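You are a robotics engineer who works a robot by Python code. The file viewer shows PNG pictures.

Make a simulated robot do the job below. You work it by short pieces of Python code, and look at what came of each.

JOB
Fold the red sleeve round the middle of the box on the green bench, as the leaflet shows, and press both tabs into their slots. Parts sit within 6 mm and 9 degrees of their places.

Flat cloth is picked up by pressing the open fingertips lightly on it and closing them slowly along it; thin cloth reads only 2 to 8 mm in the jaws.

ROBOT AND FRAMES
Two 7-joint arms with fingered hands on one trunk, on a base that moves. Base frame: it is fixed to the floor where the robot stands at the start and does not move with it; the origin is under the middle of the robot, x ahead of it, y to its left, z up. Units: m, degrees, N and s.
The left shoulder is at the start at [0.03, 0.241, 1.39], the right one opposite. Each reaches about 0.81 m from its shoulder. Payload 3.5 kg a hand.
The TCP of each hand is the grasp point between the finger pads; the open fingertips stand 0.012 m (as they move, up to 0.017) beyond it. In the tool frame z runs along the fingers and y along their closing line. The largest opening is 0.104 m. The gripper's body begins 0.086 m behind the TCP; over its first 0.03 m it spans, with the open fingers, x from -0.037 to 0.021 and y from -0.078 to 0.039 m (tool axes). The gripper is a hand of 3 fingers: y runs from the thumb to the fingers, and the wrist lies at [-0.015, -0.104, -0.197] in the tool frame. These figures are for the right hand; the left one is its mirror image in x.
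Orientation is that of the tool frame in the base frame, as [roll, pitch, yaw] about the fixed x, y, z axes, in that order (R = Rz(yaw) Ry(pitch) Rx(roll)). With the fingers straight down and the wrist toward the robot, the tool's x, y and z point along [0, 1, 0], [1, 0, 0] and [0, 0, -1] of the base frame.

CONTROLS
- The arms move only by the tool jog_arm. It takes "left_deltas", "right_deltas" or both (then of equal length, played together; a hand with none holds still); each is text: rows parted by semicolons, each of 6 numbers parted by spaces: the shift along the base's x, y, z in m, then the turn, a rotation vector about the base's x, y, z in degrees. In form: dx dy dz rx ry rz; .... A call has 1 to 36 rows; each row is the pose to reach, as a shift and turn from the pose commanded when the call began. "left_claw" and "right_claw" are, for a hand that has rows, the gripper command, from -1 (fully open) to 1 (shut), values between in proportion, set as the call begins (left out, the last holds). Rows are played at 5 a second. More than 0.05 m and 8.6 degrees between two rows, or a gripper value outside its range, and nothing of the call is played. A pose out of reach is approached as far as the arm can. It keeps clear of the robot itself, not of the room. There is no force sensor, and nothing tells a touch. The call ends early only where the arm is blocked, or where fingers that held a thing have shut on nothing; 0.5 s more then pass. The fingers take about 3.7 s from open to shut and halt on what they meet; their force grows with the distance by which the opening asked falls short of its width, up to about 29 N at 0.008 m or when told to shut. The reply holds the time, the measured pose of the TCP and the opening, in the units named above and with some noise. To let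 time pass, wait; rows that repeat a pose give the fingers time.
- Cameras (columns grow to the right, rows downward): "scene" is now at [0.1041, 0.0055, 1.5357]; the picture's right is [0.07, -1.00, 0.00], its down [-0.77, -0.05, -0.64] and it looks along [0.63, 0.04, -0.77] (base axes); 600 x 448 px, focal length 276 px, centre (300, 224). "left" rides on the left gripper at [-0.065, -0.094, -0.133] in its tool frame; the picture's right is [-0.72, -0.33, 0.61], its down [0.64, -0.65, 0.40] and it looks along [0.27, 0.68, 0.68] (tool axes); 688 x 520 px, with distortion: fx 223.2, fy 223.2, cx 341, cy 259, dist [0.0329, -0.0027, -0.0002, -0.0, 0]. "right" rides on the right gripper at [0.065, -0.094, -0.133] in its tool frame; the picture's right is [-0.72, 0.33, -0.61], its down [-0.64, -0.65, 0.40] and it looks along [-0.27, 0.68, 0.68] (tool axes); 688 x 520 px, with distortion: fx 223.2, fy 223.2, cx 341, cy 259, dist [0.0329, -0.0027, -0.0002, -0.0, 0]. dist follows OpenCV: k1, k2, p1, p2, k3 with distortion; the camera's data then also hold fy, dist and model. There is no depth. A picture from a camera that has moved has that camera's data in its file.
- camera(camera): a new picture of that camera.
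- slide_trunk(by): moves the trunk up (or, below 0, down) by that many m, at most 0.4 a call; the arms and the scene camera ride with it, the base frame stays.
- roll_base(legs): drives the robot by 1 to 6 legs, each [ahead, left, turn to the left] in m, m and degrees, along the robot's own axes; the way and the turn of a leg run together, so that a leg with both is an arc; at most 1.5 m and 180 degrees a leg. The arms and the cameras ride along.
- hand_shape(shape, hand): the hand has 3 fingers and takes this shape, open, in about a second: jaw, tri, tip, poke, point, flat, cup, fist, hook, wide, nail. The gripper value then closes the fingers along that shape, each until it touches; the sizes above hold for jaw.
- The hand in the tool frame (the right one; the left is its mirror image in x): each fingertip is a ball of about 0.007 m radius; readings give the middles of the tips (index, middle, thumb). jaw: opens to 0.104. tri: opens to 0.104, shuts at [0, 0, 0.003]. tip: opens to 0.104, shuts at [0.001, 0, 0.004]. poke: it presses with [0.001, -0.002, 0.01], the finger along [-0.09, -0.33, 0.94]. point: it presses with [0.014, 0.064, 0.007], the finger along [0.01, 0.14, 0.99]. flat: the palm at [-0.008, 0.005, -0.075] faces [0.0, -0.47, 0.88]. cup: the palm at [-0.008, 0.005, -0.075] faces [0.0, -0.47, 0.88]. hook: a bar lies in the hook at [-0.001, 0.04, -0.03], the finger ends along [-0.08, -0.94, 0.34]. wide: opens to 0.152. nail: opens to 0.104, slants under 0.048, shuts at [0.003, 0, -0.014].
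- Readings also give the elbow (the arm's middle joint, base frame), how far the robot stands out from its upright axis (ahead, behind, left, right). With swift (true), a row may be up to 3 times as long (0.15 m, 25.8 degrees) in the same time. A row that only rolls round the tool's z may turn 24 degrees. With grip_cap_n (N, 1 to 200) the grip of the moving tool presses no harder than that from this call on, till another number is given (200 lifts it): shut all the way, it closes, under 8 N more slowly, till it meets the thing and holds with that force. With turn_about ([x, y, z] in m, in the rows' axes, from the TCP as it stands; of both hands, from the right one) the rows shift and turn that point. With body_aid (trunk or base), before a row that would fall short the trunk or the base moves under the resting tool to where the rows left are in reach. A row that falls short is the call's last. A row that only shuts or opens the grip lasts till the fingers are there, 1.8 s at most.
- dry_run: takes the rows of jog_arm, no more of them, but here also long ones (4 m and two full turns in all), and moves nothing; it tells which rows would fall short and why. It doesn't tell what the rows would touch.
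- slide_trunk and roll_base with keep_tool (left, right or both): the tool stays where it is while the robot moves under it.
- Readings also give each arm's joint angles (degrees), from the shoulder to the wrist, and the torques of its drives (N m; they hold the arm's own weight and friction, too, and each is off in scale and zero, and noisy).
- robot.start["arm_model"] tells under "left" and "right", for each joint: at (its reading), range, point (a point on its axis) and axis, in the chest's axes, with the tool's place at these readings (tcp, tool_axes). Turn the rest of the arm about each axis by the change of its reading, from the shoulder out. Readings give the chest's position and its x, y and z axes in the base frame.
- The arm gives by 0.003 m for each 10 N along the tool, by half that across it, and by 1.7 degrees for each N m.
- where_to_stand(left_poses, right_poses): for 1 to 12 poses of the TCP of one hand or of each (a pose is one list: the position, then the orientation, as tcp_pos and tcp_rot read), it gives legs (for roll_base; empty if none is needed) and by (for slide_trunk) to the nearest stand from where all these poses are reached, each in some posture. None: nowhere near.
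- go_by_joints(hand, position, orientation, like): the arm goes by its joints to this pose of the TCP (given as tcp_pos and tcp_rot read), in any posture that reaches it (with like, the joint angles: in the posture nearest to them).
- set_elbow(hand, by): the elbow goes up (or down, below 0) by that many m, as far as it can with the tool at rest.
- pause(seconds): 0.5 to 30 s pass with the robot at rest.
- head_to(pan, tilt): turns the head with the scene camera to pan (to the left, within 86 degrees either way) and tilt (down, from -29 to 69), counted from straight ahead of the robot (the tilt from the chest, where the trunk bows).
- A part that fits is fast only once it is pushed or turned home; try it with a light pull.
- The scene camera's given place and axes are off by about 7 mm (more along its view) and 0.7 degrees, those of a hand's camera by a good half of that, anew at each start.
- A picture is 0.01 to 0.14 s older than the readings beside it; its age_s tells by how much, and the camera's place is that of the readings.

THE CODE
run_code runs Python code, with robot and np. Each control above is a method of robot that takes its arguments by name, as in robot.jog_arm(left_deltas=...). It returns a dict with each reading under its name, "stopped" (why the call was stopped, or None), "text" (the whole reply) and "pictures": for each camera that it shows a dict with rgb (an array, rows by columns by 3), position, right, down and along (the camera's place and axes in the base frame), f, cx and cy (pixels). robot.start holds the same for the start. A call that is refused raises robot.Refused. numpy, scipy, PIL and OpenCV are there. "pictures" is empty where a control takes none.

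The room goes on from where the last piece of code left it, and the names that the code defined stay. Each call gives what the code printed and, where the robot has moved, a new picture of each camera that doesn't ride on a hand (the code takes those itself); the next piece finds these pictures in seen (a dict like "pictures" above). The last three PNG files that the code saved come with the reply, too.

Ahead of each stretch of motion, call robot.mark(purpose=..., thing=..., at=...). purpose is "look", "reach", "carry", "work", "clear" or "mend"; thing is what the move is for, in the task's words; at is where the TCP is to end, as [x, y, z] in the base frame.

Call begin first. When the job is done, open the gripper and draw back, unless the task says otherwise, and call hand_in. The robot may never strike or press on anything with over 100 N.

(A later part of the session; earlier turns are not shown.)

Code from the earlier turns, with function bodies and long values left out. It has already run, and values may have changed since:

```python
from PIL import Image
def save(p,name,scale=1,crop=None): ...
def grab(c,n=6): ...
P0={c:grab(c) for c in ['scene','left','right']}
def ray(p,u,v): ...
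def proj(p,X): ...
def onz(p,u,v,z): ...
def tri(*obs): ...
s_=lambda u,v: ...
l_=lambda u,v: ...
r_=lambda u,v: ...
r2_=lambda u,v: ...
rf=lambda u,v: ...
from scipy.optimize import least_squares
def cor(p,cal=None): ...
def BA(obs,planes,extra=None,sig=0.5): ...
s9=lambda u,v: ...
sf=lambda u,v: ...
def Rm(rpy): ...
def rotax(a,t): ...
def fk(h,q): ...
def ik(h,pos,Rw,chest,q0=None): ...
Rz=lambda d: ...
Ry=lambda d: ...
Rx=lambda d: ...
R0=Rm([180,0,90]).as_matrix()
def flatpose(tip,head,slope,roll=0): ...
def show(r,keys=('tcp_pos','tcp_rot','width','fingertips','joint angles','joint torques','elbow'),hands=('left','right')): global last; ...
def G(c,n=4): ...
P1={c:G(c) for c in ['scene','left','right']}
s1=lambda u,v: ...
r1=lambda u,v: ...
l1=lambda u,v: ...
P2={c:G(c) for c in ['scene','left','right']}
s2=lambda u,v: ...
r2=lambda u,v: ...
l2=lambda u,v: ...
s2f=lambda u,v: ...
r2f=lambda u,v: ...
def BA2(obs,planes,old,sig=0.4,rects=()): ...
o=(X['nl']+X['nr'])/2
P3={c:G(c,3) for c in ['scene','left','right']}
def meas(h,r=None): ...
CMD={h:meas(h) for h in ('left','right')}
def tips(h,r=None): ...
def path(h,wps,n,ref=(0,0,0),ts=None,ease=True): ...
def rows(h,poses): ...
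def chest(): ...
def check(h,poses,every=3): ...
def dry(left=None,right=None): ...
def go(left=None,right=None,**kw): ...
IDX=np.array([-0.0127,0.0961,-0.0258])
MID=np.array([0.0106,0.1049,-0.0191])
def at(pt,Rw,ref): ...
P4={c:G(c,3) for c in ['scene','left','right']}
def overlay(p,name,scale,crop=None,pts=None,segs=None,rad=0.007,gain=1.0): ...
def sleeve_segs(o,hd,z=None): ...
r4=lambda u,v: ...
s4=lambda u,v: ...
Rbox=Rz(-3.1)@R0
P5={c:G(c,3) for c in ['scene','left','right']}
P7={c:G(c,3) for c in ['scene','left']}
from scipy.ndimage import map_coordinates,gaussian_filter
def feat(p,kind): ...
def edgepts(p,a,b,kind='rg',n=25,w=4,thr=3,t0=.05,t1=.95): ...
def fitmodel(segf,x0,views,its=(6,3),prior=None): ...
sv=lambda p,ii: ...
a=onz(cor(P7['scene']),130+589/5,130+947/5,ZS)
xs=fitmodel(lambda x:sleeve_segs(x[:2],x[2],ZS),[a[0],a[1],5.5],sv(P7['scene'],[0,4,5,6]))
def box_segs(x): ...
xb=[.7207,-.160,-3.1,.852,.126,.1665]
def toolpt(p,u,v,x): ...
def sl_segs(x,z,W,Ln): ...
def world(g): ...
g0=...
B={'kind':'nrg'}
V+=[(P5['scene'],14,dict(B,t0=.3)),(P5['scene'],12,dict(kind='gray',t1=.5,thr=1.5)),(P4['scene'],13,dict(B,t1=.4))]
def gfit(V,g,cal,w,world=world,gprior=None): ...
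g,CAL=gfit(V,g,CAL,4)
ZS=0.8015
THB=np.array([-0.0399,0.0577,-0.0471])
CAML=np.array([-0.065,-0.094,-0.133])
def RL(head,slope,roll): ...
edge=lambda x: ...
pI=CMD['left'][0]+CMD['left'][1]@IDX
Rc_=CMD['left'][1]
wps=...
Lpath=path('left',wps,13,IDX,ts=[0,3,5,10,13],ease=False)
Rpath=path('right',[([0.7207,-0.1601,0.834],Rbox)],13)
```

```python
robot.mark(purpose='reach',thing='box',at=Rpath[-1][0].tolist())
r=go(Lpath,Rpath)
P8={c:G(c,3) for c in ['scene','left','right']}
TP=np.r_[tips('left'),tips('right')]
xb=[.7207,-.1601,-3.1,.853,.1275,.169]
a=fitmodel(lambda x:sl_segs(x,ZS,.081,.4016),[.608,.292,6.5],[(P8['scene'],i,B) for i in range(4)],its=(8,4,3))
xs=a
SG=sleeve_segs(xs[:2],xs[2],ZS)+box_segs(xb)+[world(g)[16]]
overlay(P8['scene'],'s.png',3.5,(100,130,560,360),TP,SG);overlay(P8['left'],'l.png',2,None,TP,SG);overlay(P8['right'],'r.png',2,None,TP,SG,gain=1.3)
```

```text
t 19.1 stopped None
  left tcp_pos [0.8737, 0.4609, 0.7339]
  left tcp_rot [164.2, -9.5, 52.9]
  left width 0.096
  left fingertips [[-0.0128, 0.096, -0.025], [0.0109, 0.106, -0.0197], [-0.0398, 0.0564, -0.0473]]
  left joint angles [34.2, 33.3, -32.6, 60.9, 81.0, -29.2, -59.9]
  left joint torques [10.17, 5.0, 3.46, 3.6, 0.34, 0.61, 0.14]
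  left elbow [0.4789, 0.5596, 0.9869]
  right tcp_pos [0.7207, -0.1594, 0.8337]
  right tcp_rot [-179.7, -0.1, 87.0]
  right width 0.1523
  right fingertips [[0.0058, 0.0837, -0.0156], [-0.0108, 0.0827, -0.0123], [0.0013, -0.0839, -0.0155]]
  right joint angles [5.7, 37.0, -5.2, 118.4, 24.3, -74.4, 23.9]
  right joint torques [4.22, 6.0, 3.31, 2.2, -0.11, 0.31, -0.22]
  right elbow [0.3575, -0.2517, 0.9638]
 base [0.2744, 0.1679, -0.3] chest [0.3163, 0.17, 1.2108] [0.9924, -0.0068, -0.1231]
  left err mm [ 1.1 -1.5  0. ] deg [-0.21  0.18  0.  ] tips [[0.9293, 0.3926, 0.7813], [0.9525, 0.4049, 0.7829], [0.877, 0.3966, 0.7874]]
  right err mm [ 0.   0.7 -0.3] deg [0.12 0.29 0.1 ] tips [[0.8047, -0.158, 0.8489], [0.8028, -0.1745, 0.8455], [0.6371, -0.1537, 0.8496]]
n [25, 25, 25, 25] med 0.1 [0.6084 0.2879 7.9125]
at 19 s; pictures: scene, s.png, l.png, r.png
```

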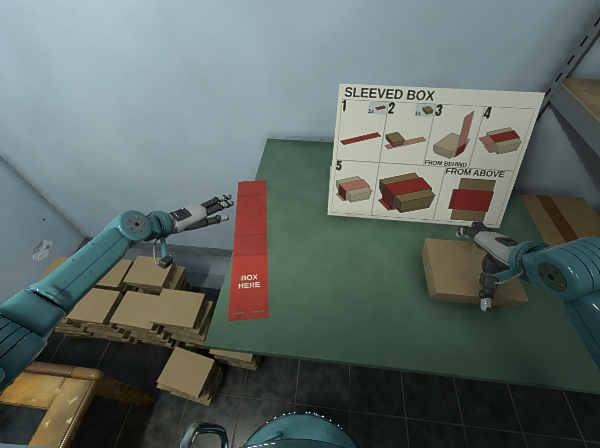

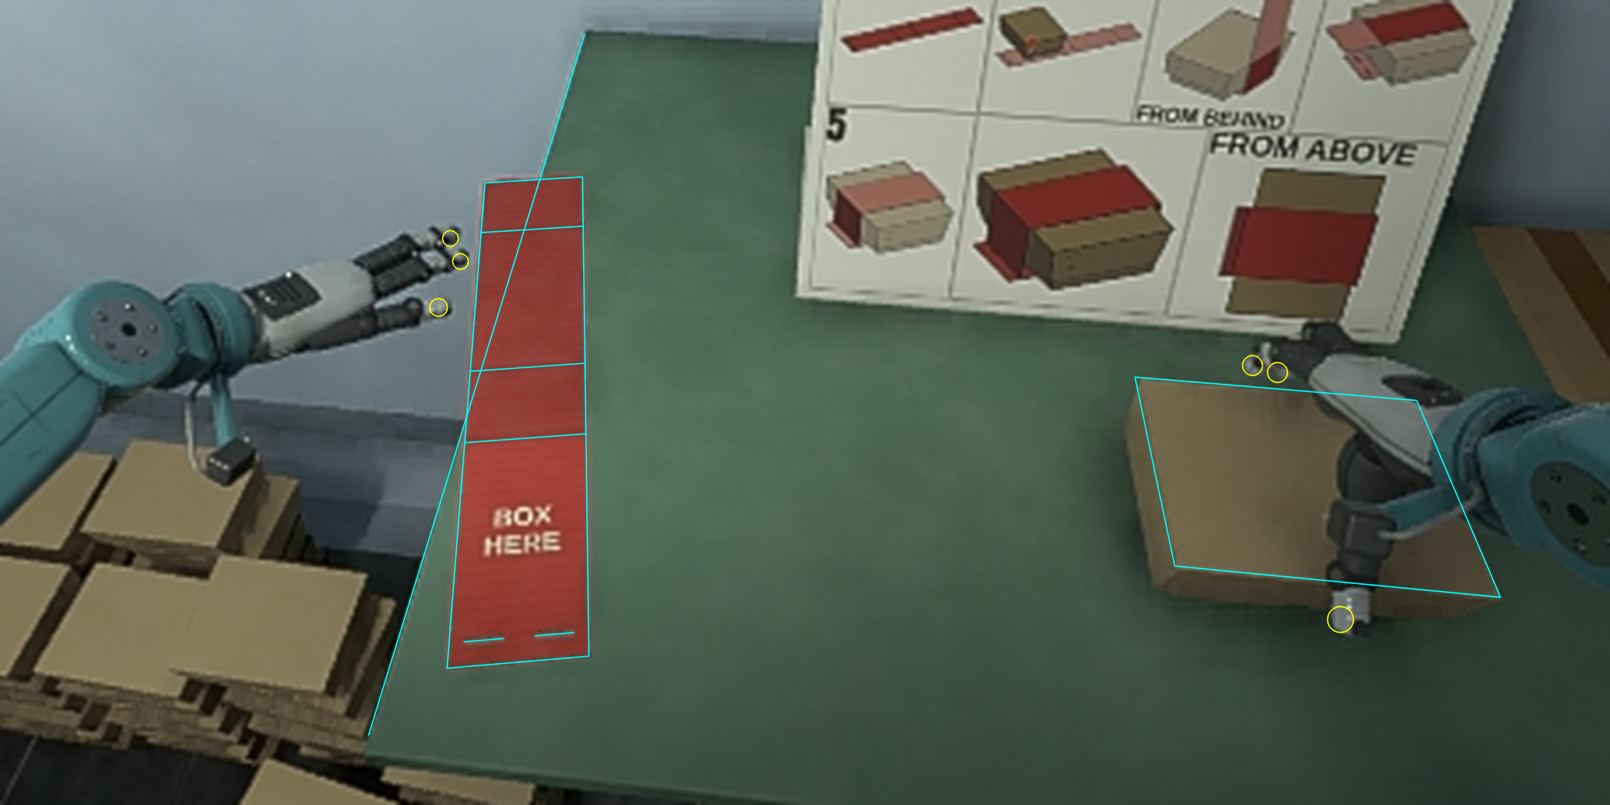

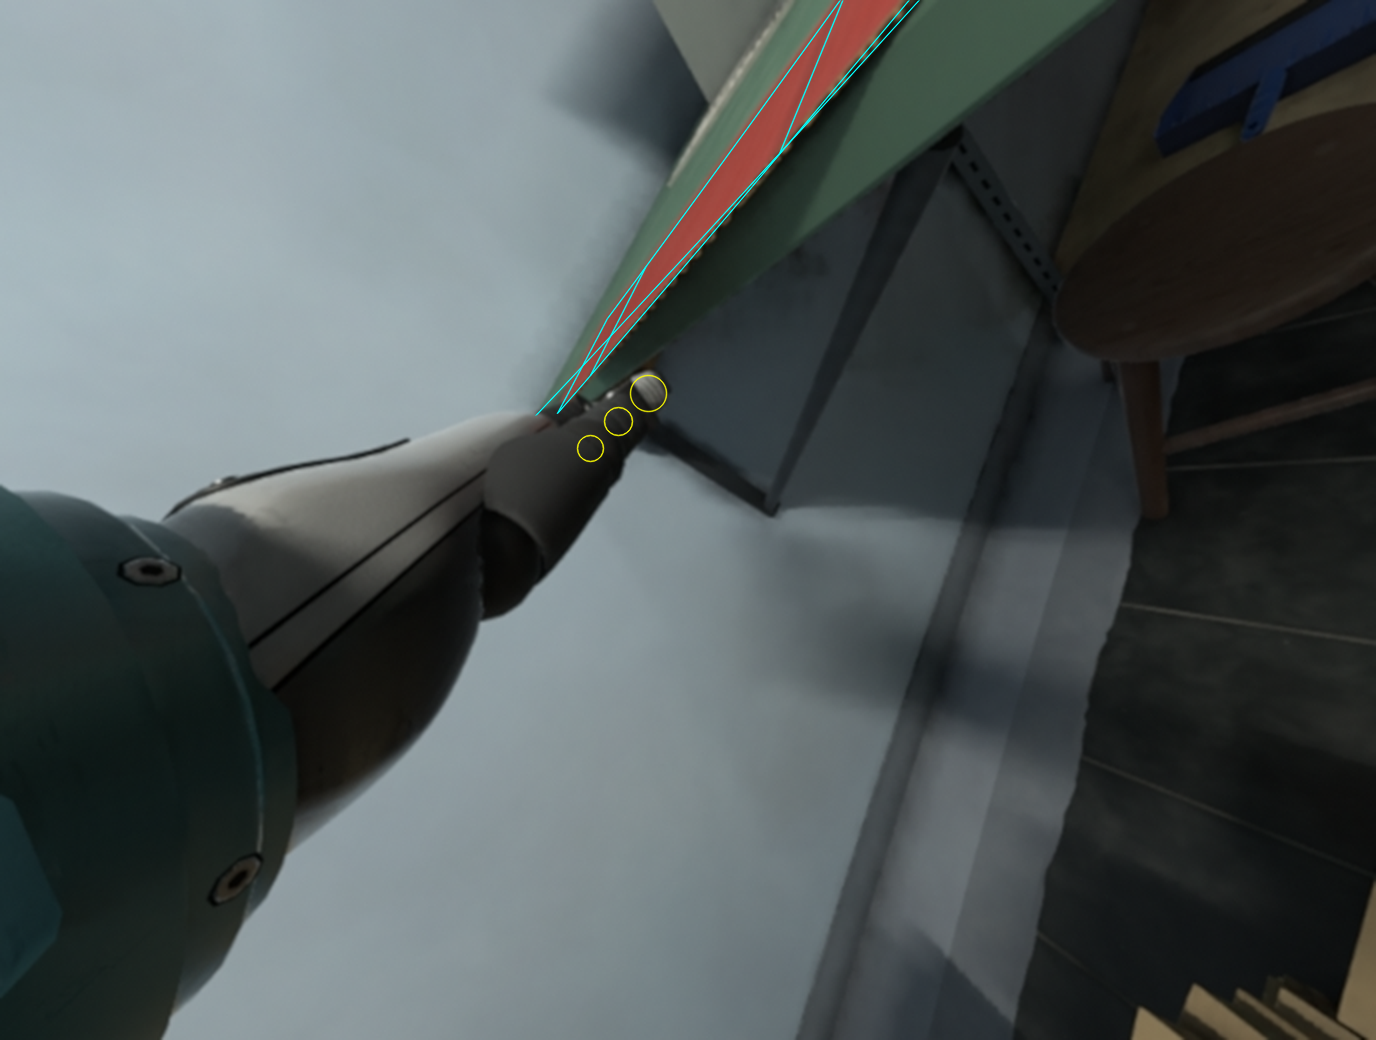

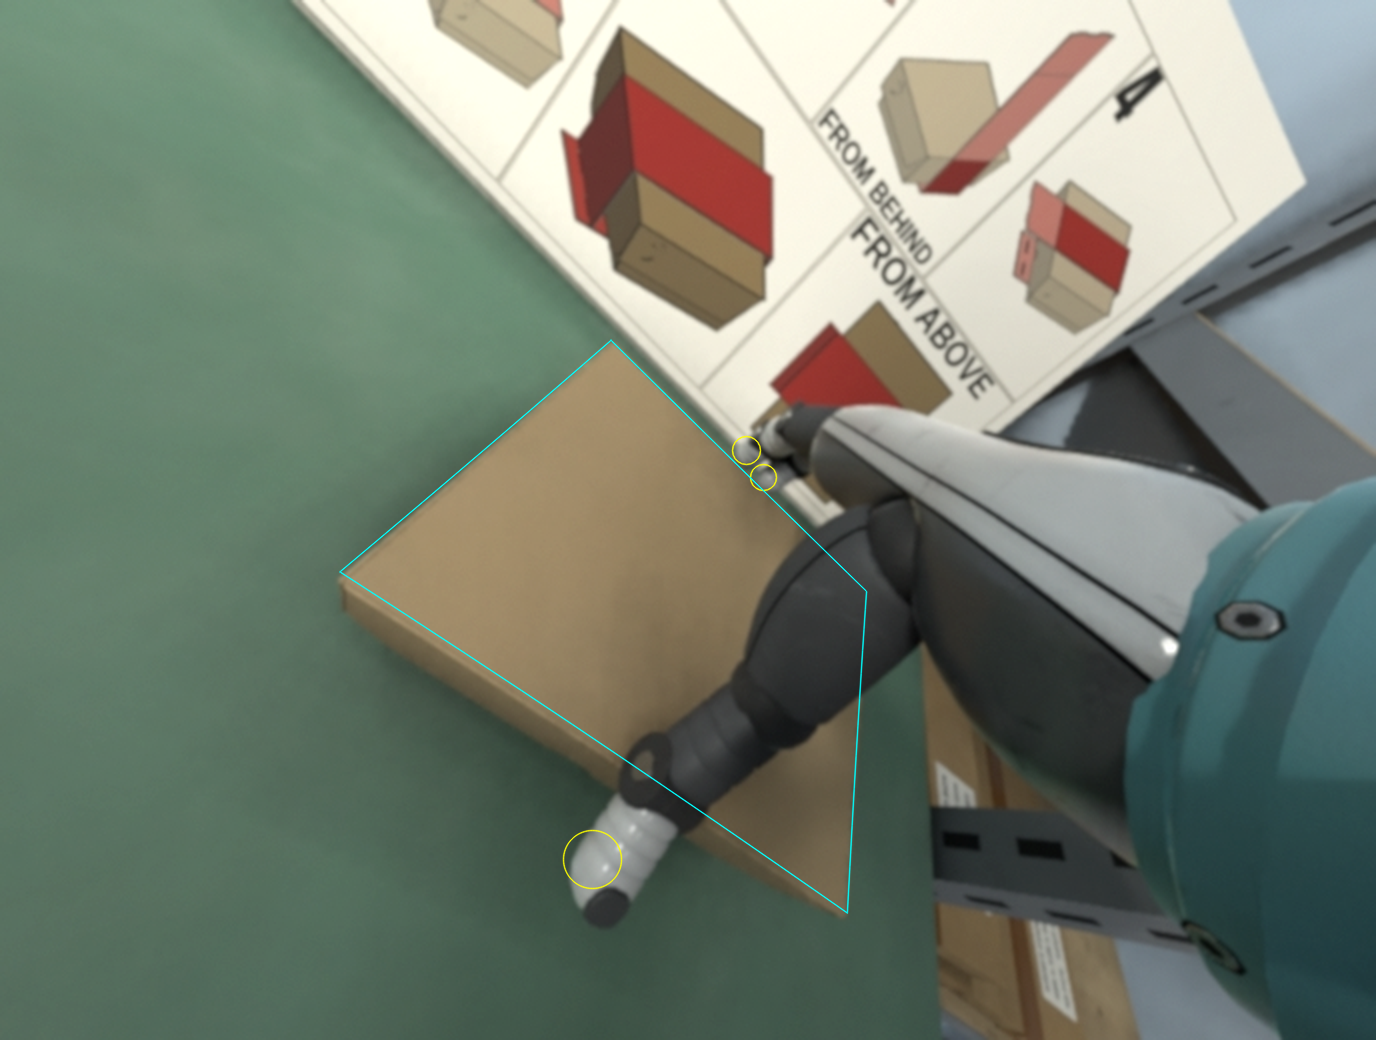

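```python
robot.mark(purpose='reach',thing='box',at=CMD['right'][0].tolist())
r=go(right=[CMD['right']],right_claw=1,grip_cap_n=15)
P9={c:G(c,3) for c in ['scene','right']}
TP=np.r_[tips('left'),tips('right')]
overlay(P9['scene'],'s.png',6,(400,200,600,340),TP,SG,gain=1.4);overlay(P9['right'],'r.png',4,(150,150,480,480),TP,SG,gain=1.3)
```

```text
t 21.3 stopped None
  right tcp_pos [0.721, -0.1596, 0.8339]
  right tcp_rot [-179.7, -0.1, 87.0]
  right width 0.1326
  right fingertips [[0.0062, 0.0697, -0.0043], [-0.0113, 0.0611, 0.0025], [0.002, -0.0829, -0.0139]]
  right joint angles [5.8, 37.0, -5.2, 118.4, 24.4, -74.4, 23.9]
  right joint torques [3.61, 5.25, 3.16, 2.51, -0.26, 0.25, -0.23]
  right elbow [0.3575, -0.2517, 0.9638]
 base [0.2744, 0.1679, -0.3] chest [0.3165, 0.17, 1.2107] [0.9923, -0.0068, -0.1233]
  right err mm [ 0.3  0.5 -0.1] deg [0.12 0.29 0.1 ] tips [[0.791, -0.1571, 0.8378], [0.7814, -0.1741, 0.8311], [0.6384, -0.1533, 0.8482]]
at 21 s; pictures: scene, s.png, r.png
```

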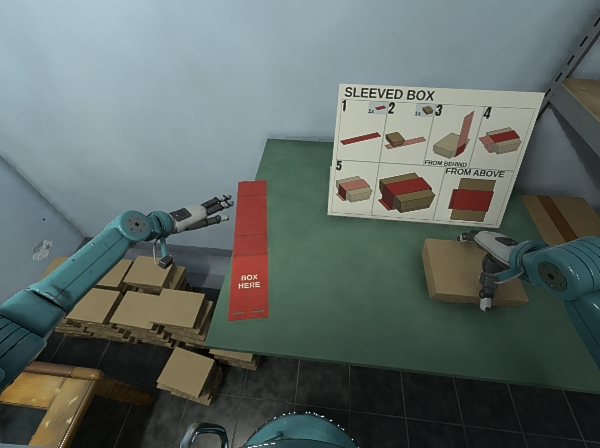

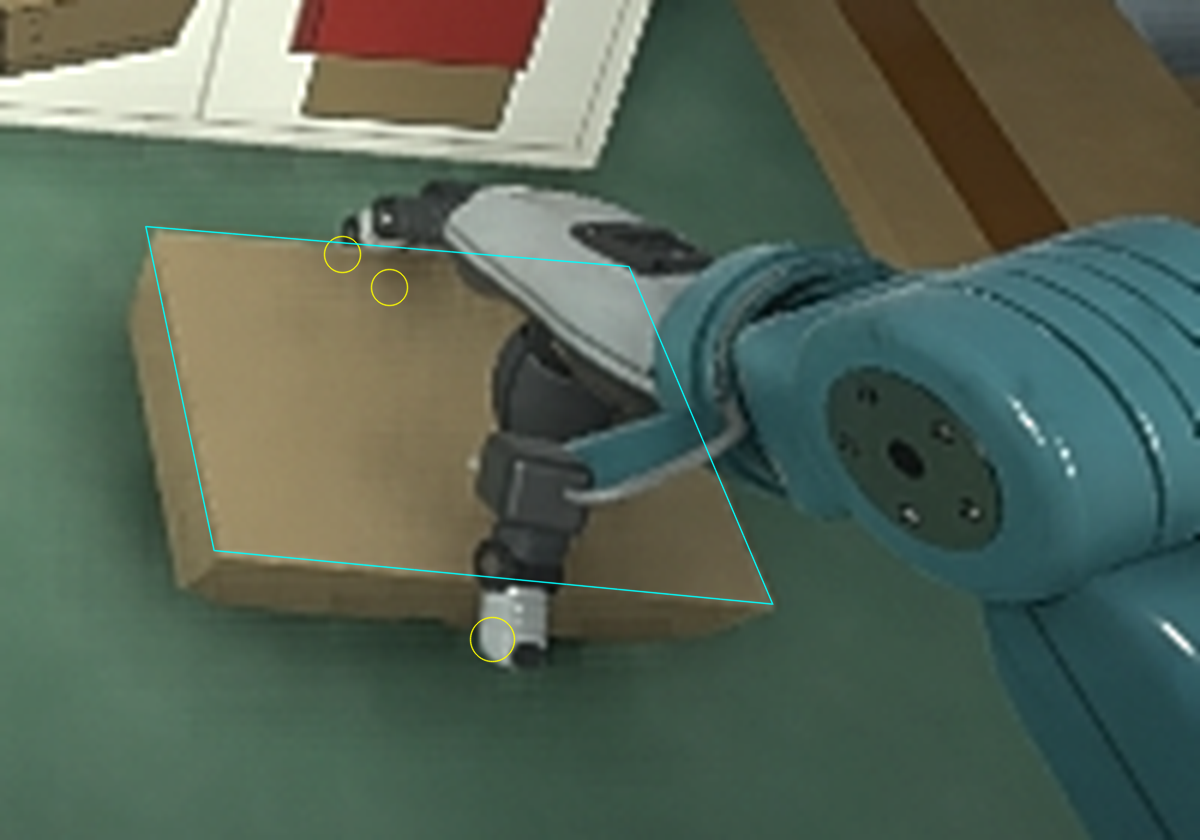

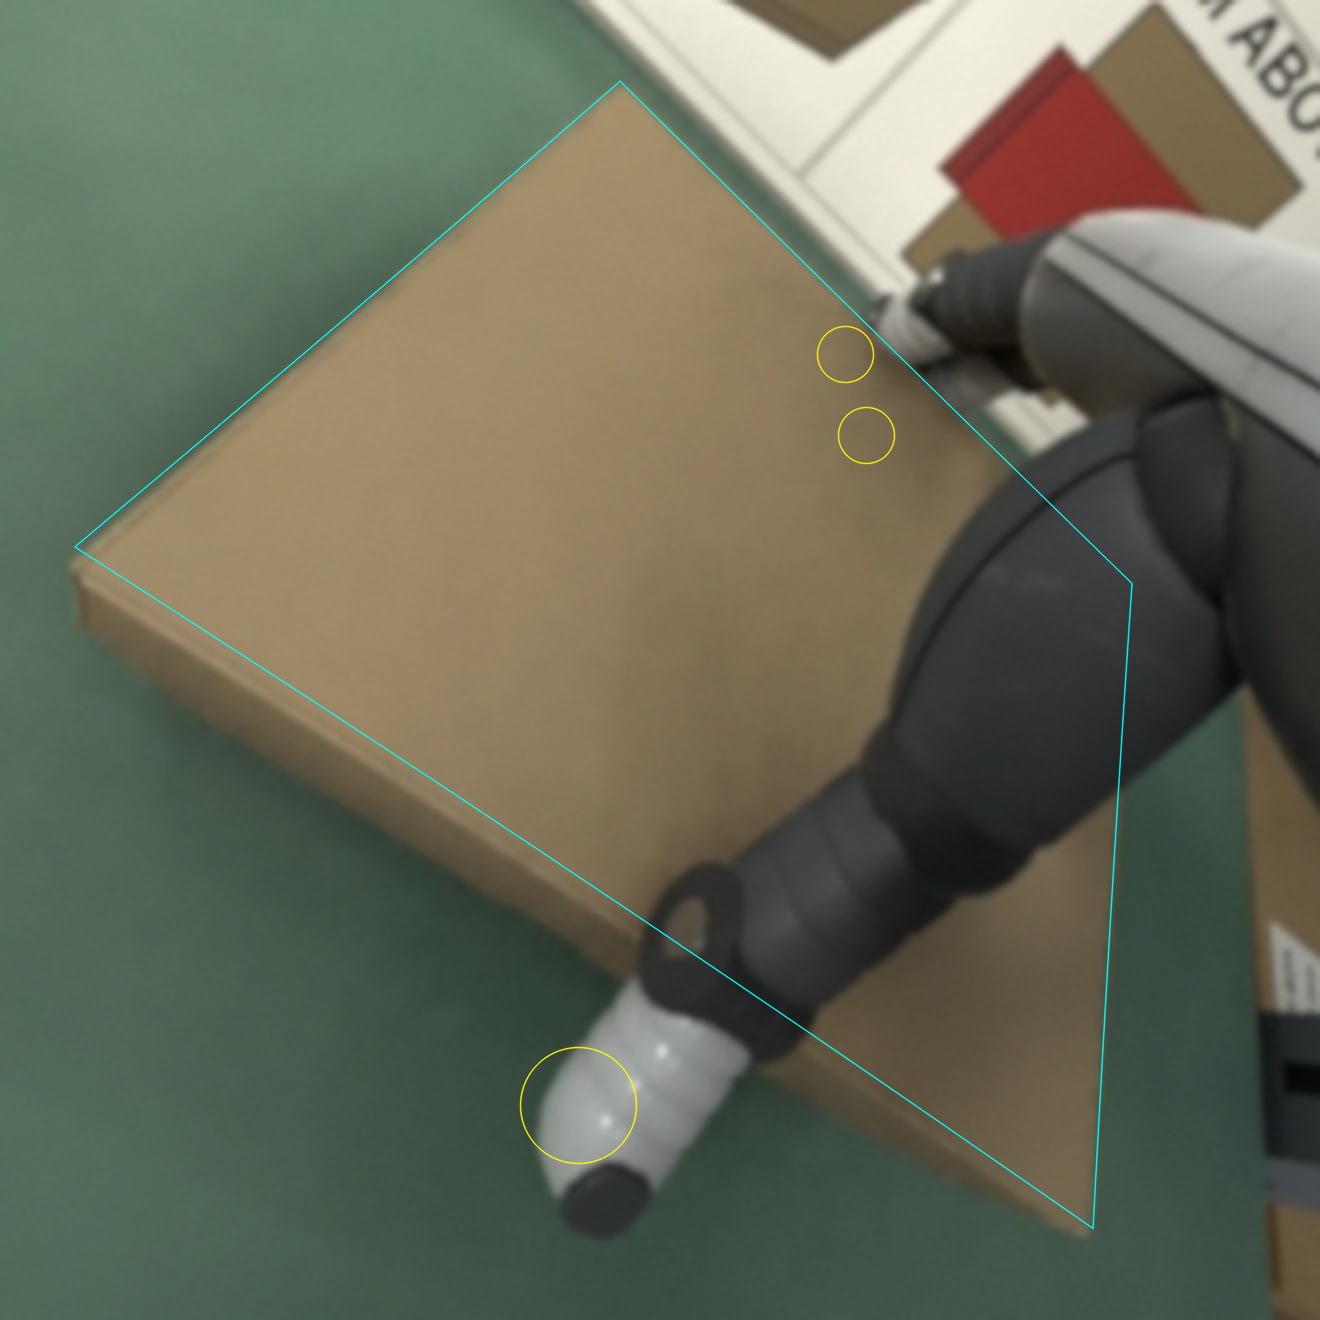

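```python
Rpath=path('right',[(CMD['right'][0]+[0,0.003,0.022],Rbox)],5)
robot.mark(purpose='carry',thing='box',at=[0.690,0.299,0.836])
r=go(right=Rpath)
P10={c:G(c,3) for c in ['scene','right']}
TP=np.r_[tips('left'),tips('right')]
SG2=box_segs([.7207,-.1571,-3.1,.875,.1275,.169])
overlay(P10['scene'],'s.png',6,(400,200,600,340),TP,SG2,gain=1.4);overlay(P10['right'],'r.png',4,(150,150,480,480),TP,SG2,gain=1.3)
```

```text
t 22.9 stopped stopped in row 5 (right hand): the held thing left the tool; the commanded pose is now the measured one
  right tcp_pos [0.7213, -0.1573, 0.8546]
  right tcp_rot [-179.9, 0.0, 86.9]
  right width 0.1119
  right fingertips [[0.0063, 0.0566, 0.0028], [-0.0116, 0.0497, 0.0042], [0.0007, -0.0714, -0.0046]]
  right joint angles [7.5, 37.7, -4.7, 121.3, 25.5, -78.4, 24.8]
  right joint torques [4.79, 6.08, 3.74, 2.88, -0.04, 0.36, -0.21]
  right elbow [0.3649, -0.2523, 0.9718]
 base [0.2744, 0.1679, -0.3] chest [0.3166, 0.1699, 1.2107] [0.9923, -0.0068, -0.1234]
  right err mm [ 0.6 -0.2 -1.4] deg [0.01 0.1  0.  ] tips [[0.7782, -0.1541, 0.8517], [0.7703, -0.1716, 0.8503], [0.6501, -0.1527, 0.8593]]
time: 22.9
left_tcp_pos: [0.8735, 0.461, 0.7337]
left_tcp_rot: [164.3, -9.6, 52.8]
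left_width: 0.096
left_shape: flat
left_fingertips: [[-0.0128, 0.096, -0.025], [0.0109, 0.106, -0.0197], [-0.0398, 0.0564, -0.0473]]
left_joint angles: [34.2, 33.4, -32.7, 61.0, 80.7, -29.2, -59.6]
left_joint torques: [10.65, 4.36, 3.68, 3.38, 0.41, 0.55, 0.09]
left_elbow: [0.4796, 0.5652, 0.9868]
right_tcp_pos: [0.7213, -0.1573, 0.8546]
right_tcp_rot: [-179.9, 0.0, 86.9]
right_width: 0.1119
right_shape: wide
right_fingertips: [[0.0063, 0.0566, 0.0028], [-0.0116, 0.0497, 0.0042], [0.0007, -0.0714, -0.0046]]
right_joint angles: [7.5, 37.7, -4.7, 121.3, 25.5, -78.4, 24.8]
right_joint torques: [4.79, 6.08, 3.74, 2.88, -0.04, 0.36, -0.21]
right_elbow: [0.3649, -0.2523, 0.9718]
right joints allow a turn about the tool's z of: [110.0, -210.0]
trunk travel left (down, up): [-0.305, 0.449]
robot x, y, heading: [0.2744, 0.1679, -0.3]
stands out: [0.69, 0.24, 0.467, 0.497]
chest position: [0.3166, 0.1699, 1.2107]
chest axes: [[0.9923, -0.0068, -0.1234], [0.0069, 1.0, 0.0], [0.1234, -0.0008, 0.9924]]
head pan, tilt: [3.8, 50.5]
stopped in row 5 (right hand): the held thing left the tool; the commanded pose is now the measured one
at 23 s; pictures: scene, s.png, r.png
```

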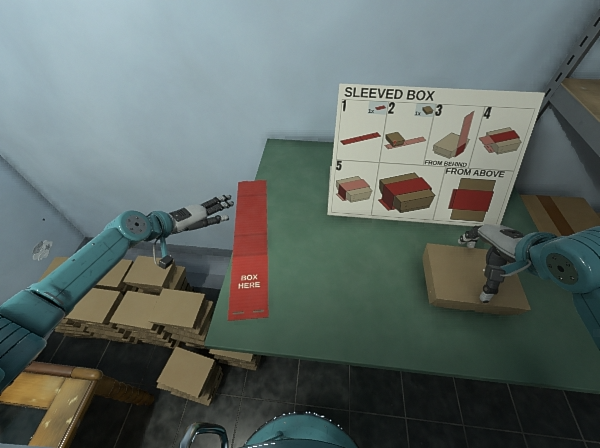

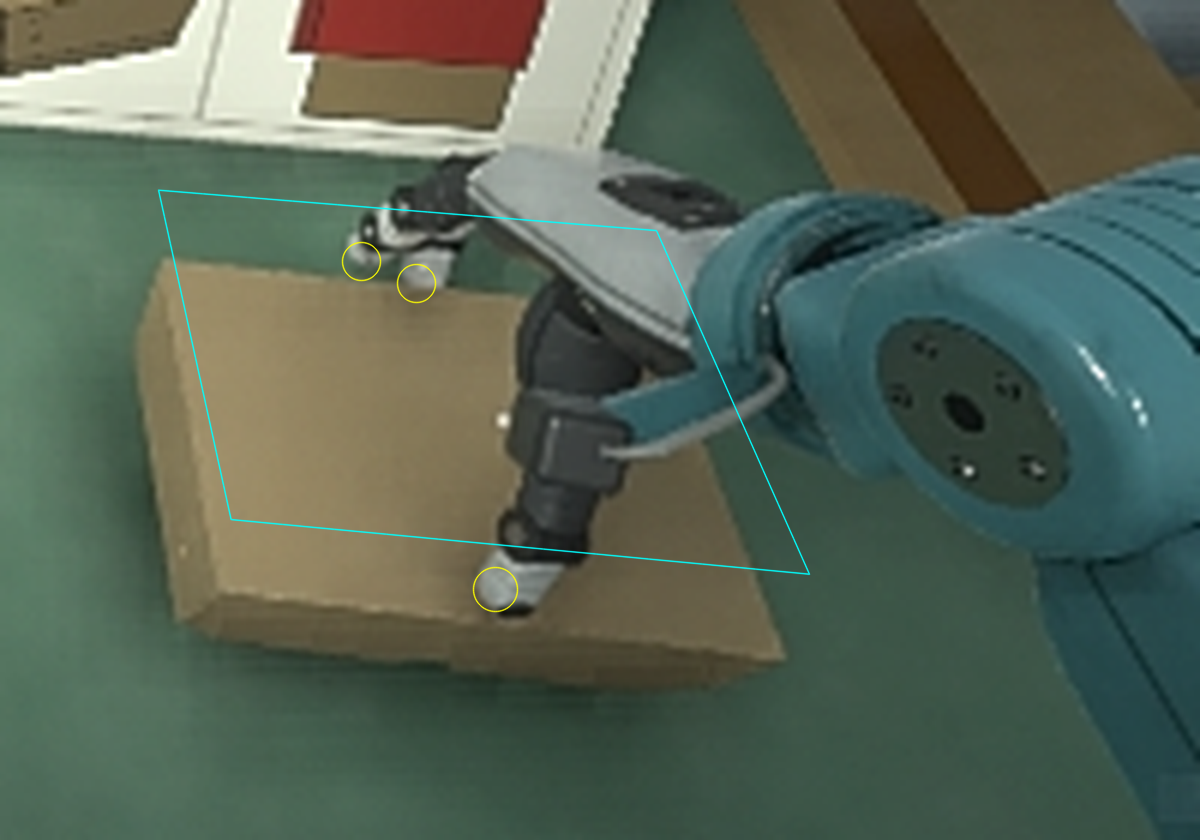

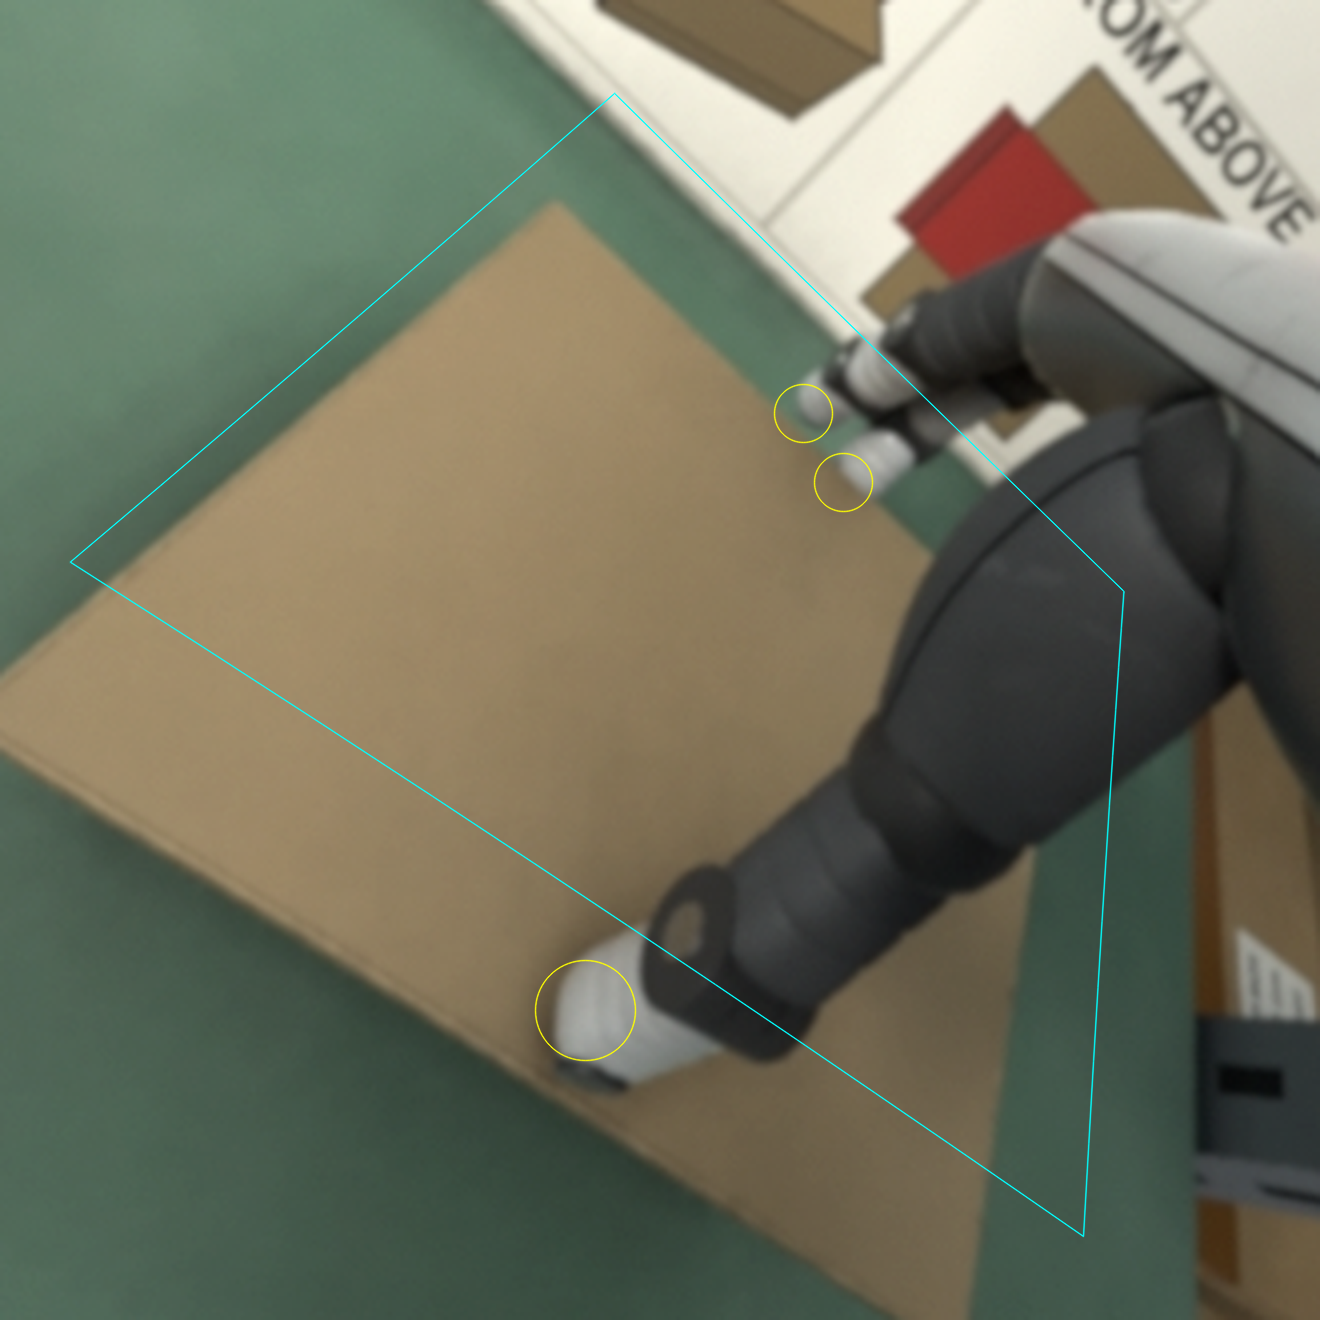

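```python
CMD['right']=meas('right')
xb=fitmodel(lambda x:box_segs([*x,.853,.1283,.1696]),[.705,-.160,-4.5],[(P10['right'],3,dict(B,t1=.8)),(P10['right'],2,dict(B,t0=.62)),(P10['right'],1,dict(B,t0=.1,t1=.4)),(P10['scene'],2,dict(B,t0=.6)),(P10['scene'],1,dict(B,t1=.5))],its=(8,4,3))
ims=[]
for p in (P2['right'],P5['right'],P9['right'],P10['right']):
    ims.append(np.array(Image.fromarray(np.clip(p['rgb']*1.5,0,255).astype(np.uint8)).crop((335,190,425,280)).resize((720,720),Image.LANCZOS)))
Image.fromarray(np.concatenate([np.concatenate(ims[:2],1),np.concatenate(ims[2:],1)],0)).save('f.png')
overlay(P3['right'],'r.png',5,(310,330,500,520),None,None,gain=1.5)
overlay(P1['left'],'l.png',10,(340,0,450,40),None,None,gain=1.5)
```

```text
n [25, 25, 25, 25, 25] med 0.31 [ 0.7071 -0.159  -4.5224]
at 23 s; pictures: f.png, r.png, l.png
```

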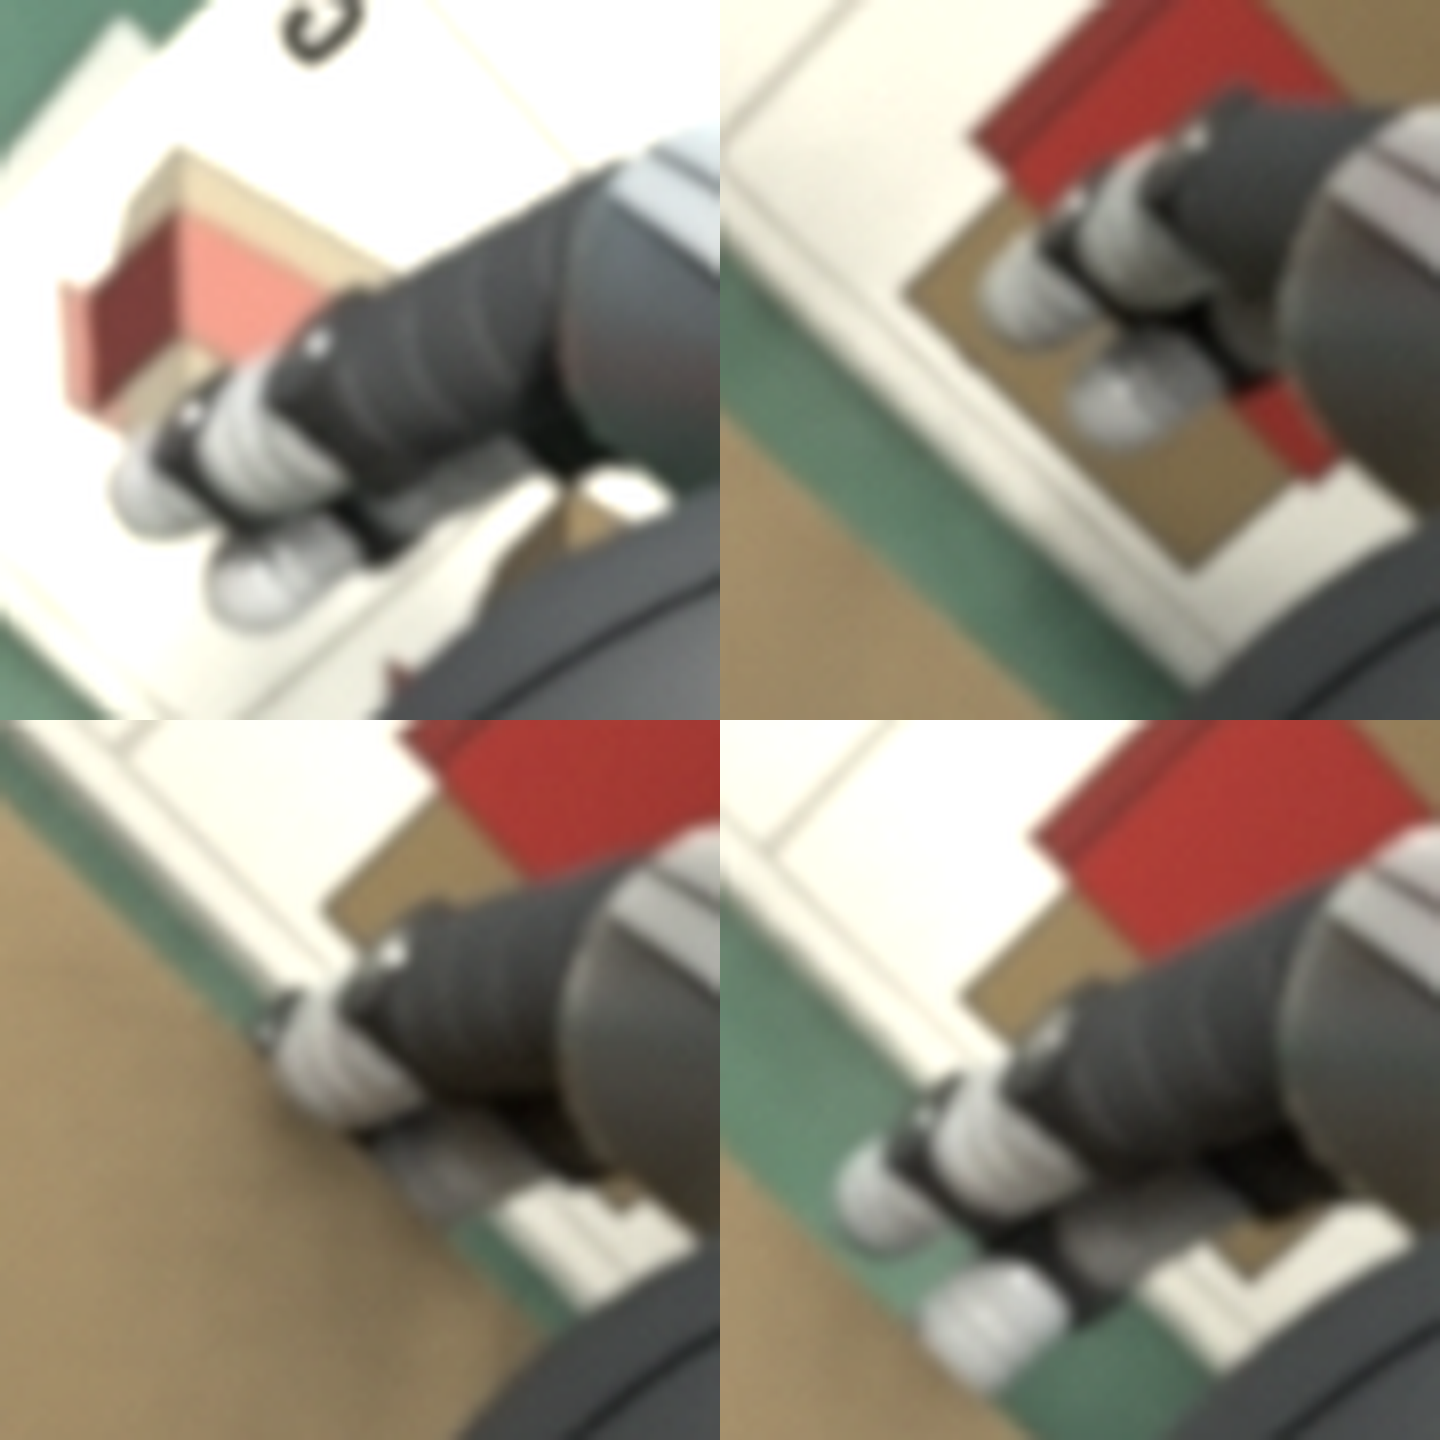

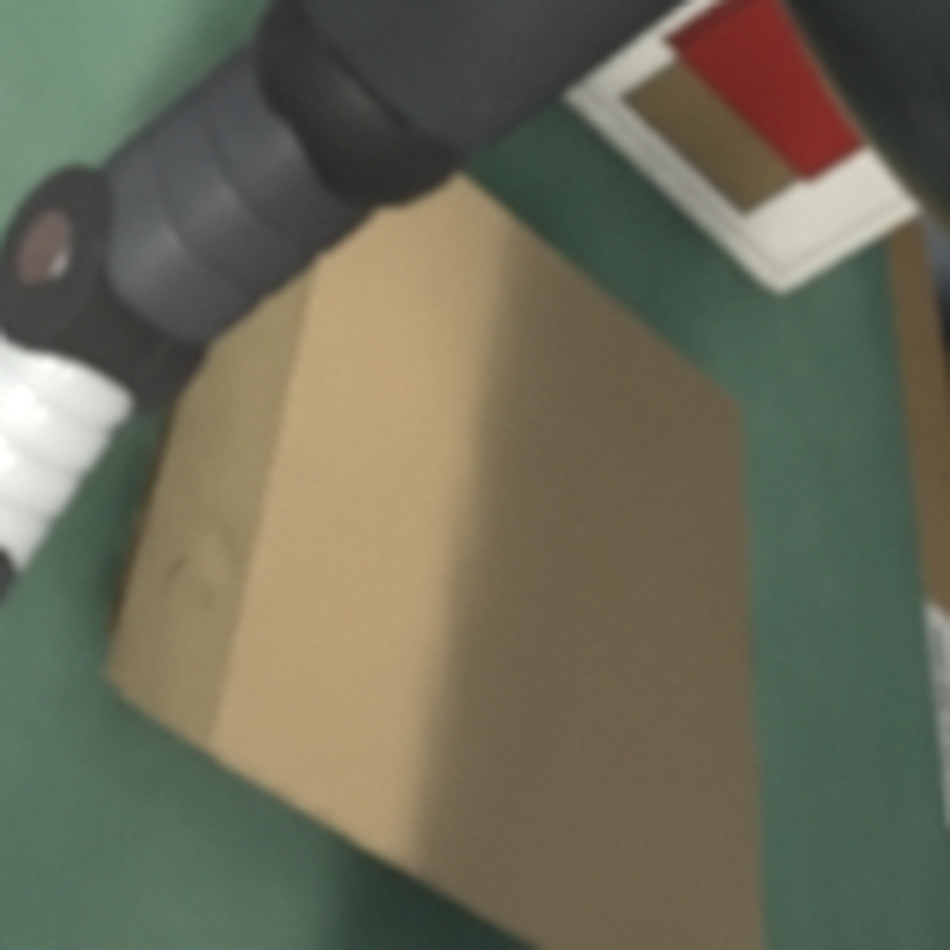

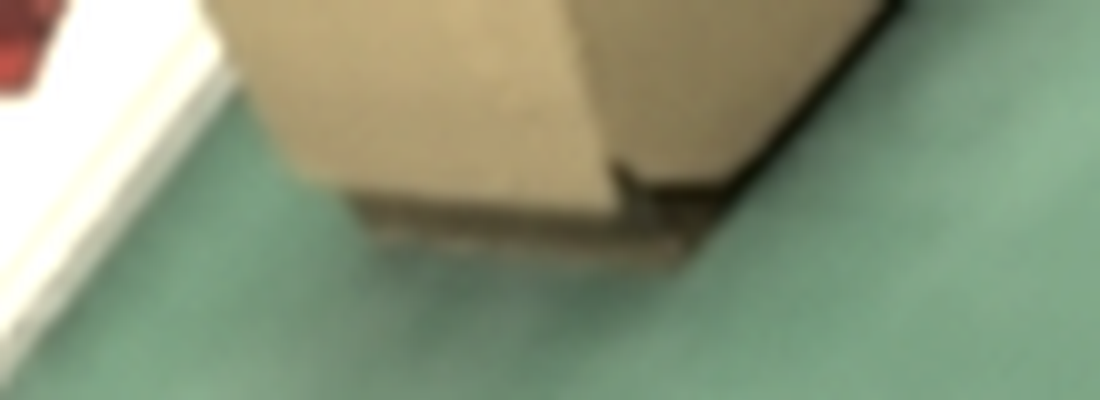

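```python
for n,pts_ in {'jaw':[(317,343,.015),(192,412,.0135),(160,492,.006)],'wide':[(475,138,.015),(352,203,.0135),(310,298,.006)],'P9':[(392,230,.015),(270,305,.0135)],'P10':[(333,315,.015),(208,388,.0135),(165,485,.006)]}.items():
    print(n,[toolpt(P5['right'],335+u/8,190+v/8,x)[1:].round(4) for u,v,x in pts_])
for xx in (.009,.011):
  print('thumb P9',toolpt(P5['right'],150+686/4,150+925/4,xx),toolpt(P5['right'],150+600/4,150+1135/4,.002),'P10',toolpt(P5['right'],150+688/4,150+928/4,xx),toolpt(P5['right'],150+608/4,150+1020/4,0.001))
# taper of the box from the side view
pp=cor(P3['right'])
def onplane(p,u,v,P_,N_):
    oo,d=ray(p,u,v);return oo+d*((np.array(P_)-oo)@N_)/(d@N_)
for u,v in [(213,752),(105,680)]:print(onplane(pp,310+u/5,330+v/5,[.66,-.0145,0],np.array([0,1.,0])))
pp=cor(P1['left'])
for u,v in [(620,212),(305,180),(375,240),(680,268)]:print(onplane(pp,340+u/10,v/10,[.66,-.0145,0],np.array([0,1.,0])),onz(pp,340+u/10,v/10,.80))
```

```text
jaw [array([ 0.0399, -0.0428]), array([ 0.0478, -0.0203]), array([ 0.0523, -0.0052])]
wide [array([ 0.0628, -0.0569]), array([ 0.0746, -0.0357]), array([ 0.0782, -0.0209])]
P9 [array([ 0.0544, -0.0484]), array([ 0.062 , -0.0272])]
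P10 [array([ 0.0438, -0.0436]), array([ 0.0512, -0.0215]), array([ 0.0533, -0.0056])]
thumb P9 [ 0.009  -0.0658 -0.0367] [ 0.002  -0.0841 -0.0232] P10 [ 0.009  -0.0661 -0.0373] [ 0.001  -0.0727 -0.013 ]
thumb P9 [ 0.011  -0.0669 -0.0401] [ 0.002  -0.0841 -0.0232] P10 [ 0.011  -0.0672 -0.0407] [ 0.001  -0.0727 -0.013 ]
[ 0.6575 -0.0145  0.8531]
[ 0.6614 -0.0145  0.8179]
[ 0.6625 -0.0145  0.8175] [ 0.7043 -0.0338  0.8   ]
[ 0.7641 -0.0145  0.8191] [ 0.8215 -0.0358  0.8   ]
[ 0.7463 -0.0145  0.8108] [ 0.7761 -0.026   0.8   ]
[ 0.6508 -0.0145  0.8108] [ 0.675 -0.026  0.8  ]
at 23 s; pictures: none, as the robot has not moved
```

```python
P11={c:G(c,4) for c in ['scene','right']}
Rt=meas('right')[1]
for P in (P10,P11):print('tcp from cam',P['right']['position']-Rt@np.array([0.065,-0.094,-0.133]))
for P,RR in ((P8,Rbox),(P9,Rbox),(P5,Rbox)):print(P['right']['position']-RR@np.array([0.065,-0.094,-0.133]))
p=P11['right']
xr=fitmodel(lambda x:box_segs([*x[:4],x[4],.1696]),[.705,-.160,-4.5,.853,.1283],[(p,3,dict(B,t1=.8)),(p,2,dict(B,t0=.62)),(p,1,dict(B,t0=.1,t1=.4)),(p,0,dict(B,t0=.6))],its=(8,4,3))
p=P11['scene']
xr2=fitmodel(lambda x:box_segs([*x[:3],.853,.1283,.1696]),[.705,-.160,-4.5],[(p,2,dict(B,t0=.6)),(p,1,dict(B,t1=.5)),(p,0,dict(kind='gray',t1=.45,thr=1.5)),(p,0,dict(kind='gray',t0=.6,thr=1.5))],its=(4,3))
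overlay(P11['right'],'r.png',3.5,(130,150,480,520),tips('right'),box_segs([*xr,.1696]),gain=1.3)
overlay(P11['scene'],'s.png',6,(400,200,600,340),tips('right'),box_segs([*xr,.1696]),gain=1.4)
```

```text
tcp from cam [ 0.7208 -0.1567  0.8555]
tcp from cam [ 0.7208 -0.1567  0.8555]
[ 0.7201 -0.1603  0.8319]
[ 0.7206 -0.1604  0.8321]
[ 0.7221 -0.1598  0.8654]
n [25, 25, 25, 25] med 0.13 [ 0.7052 -0.1588 -4.5501  0.8543  0.1298]
n [25, 25, 25, 25] med 0.1 [ 0.7049 -0.1588 -4.6352]
at 23 s; pictures: r.png, s.png
```

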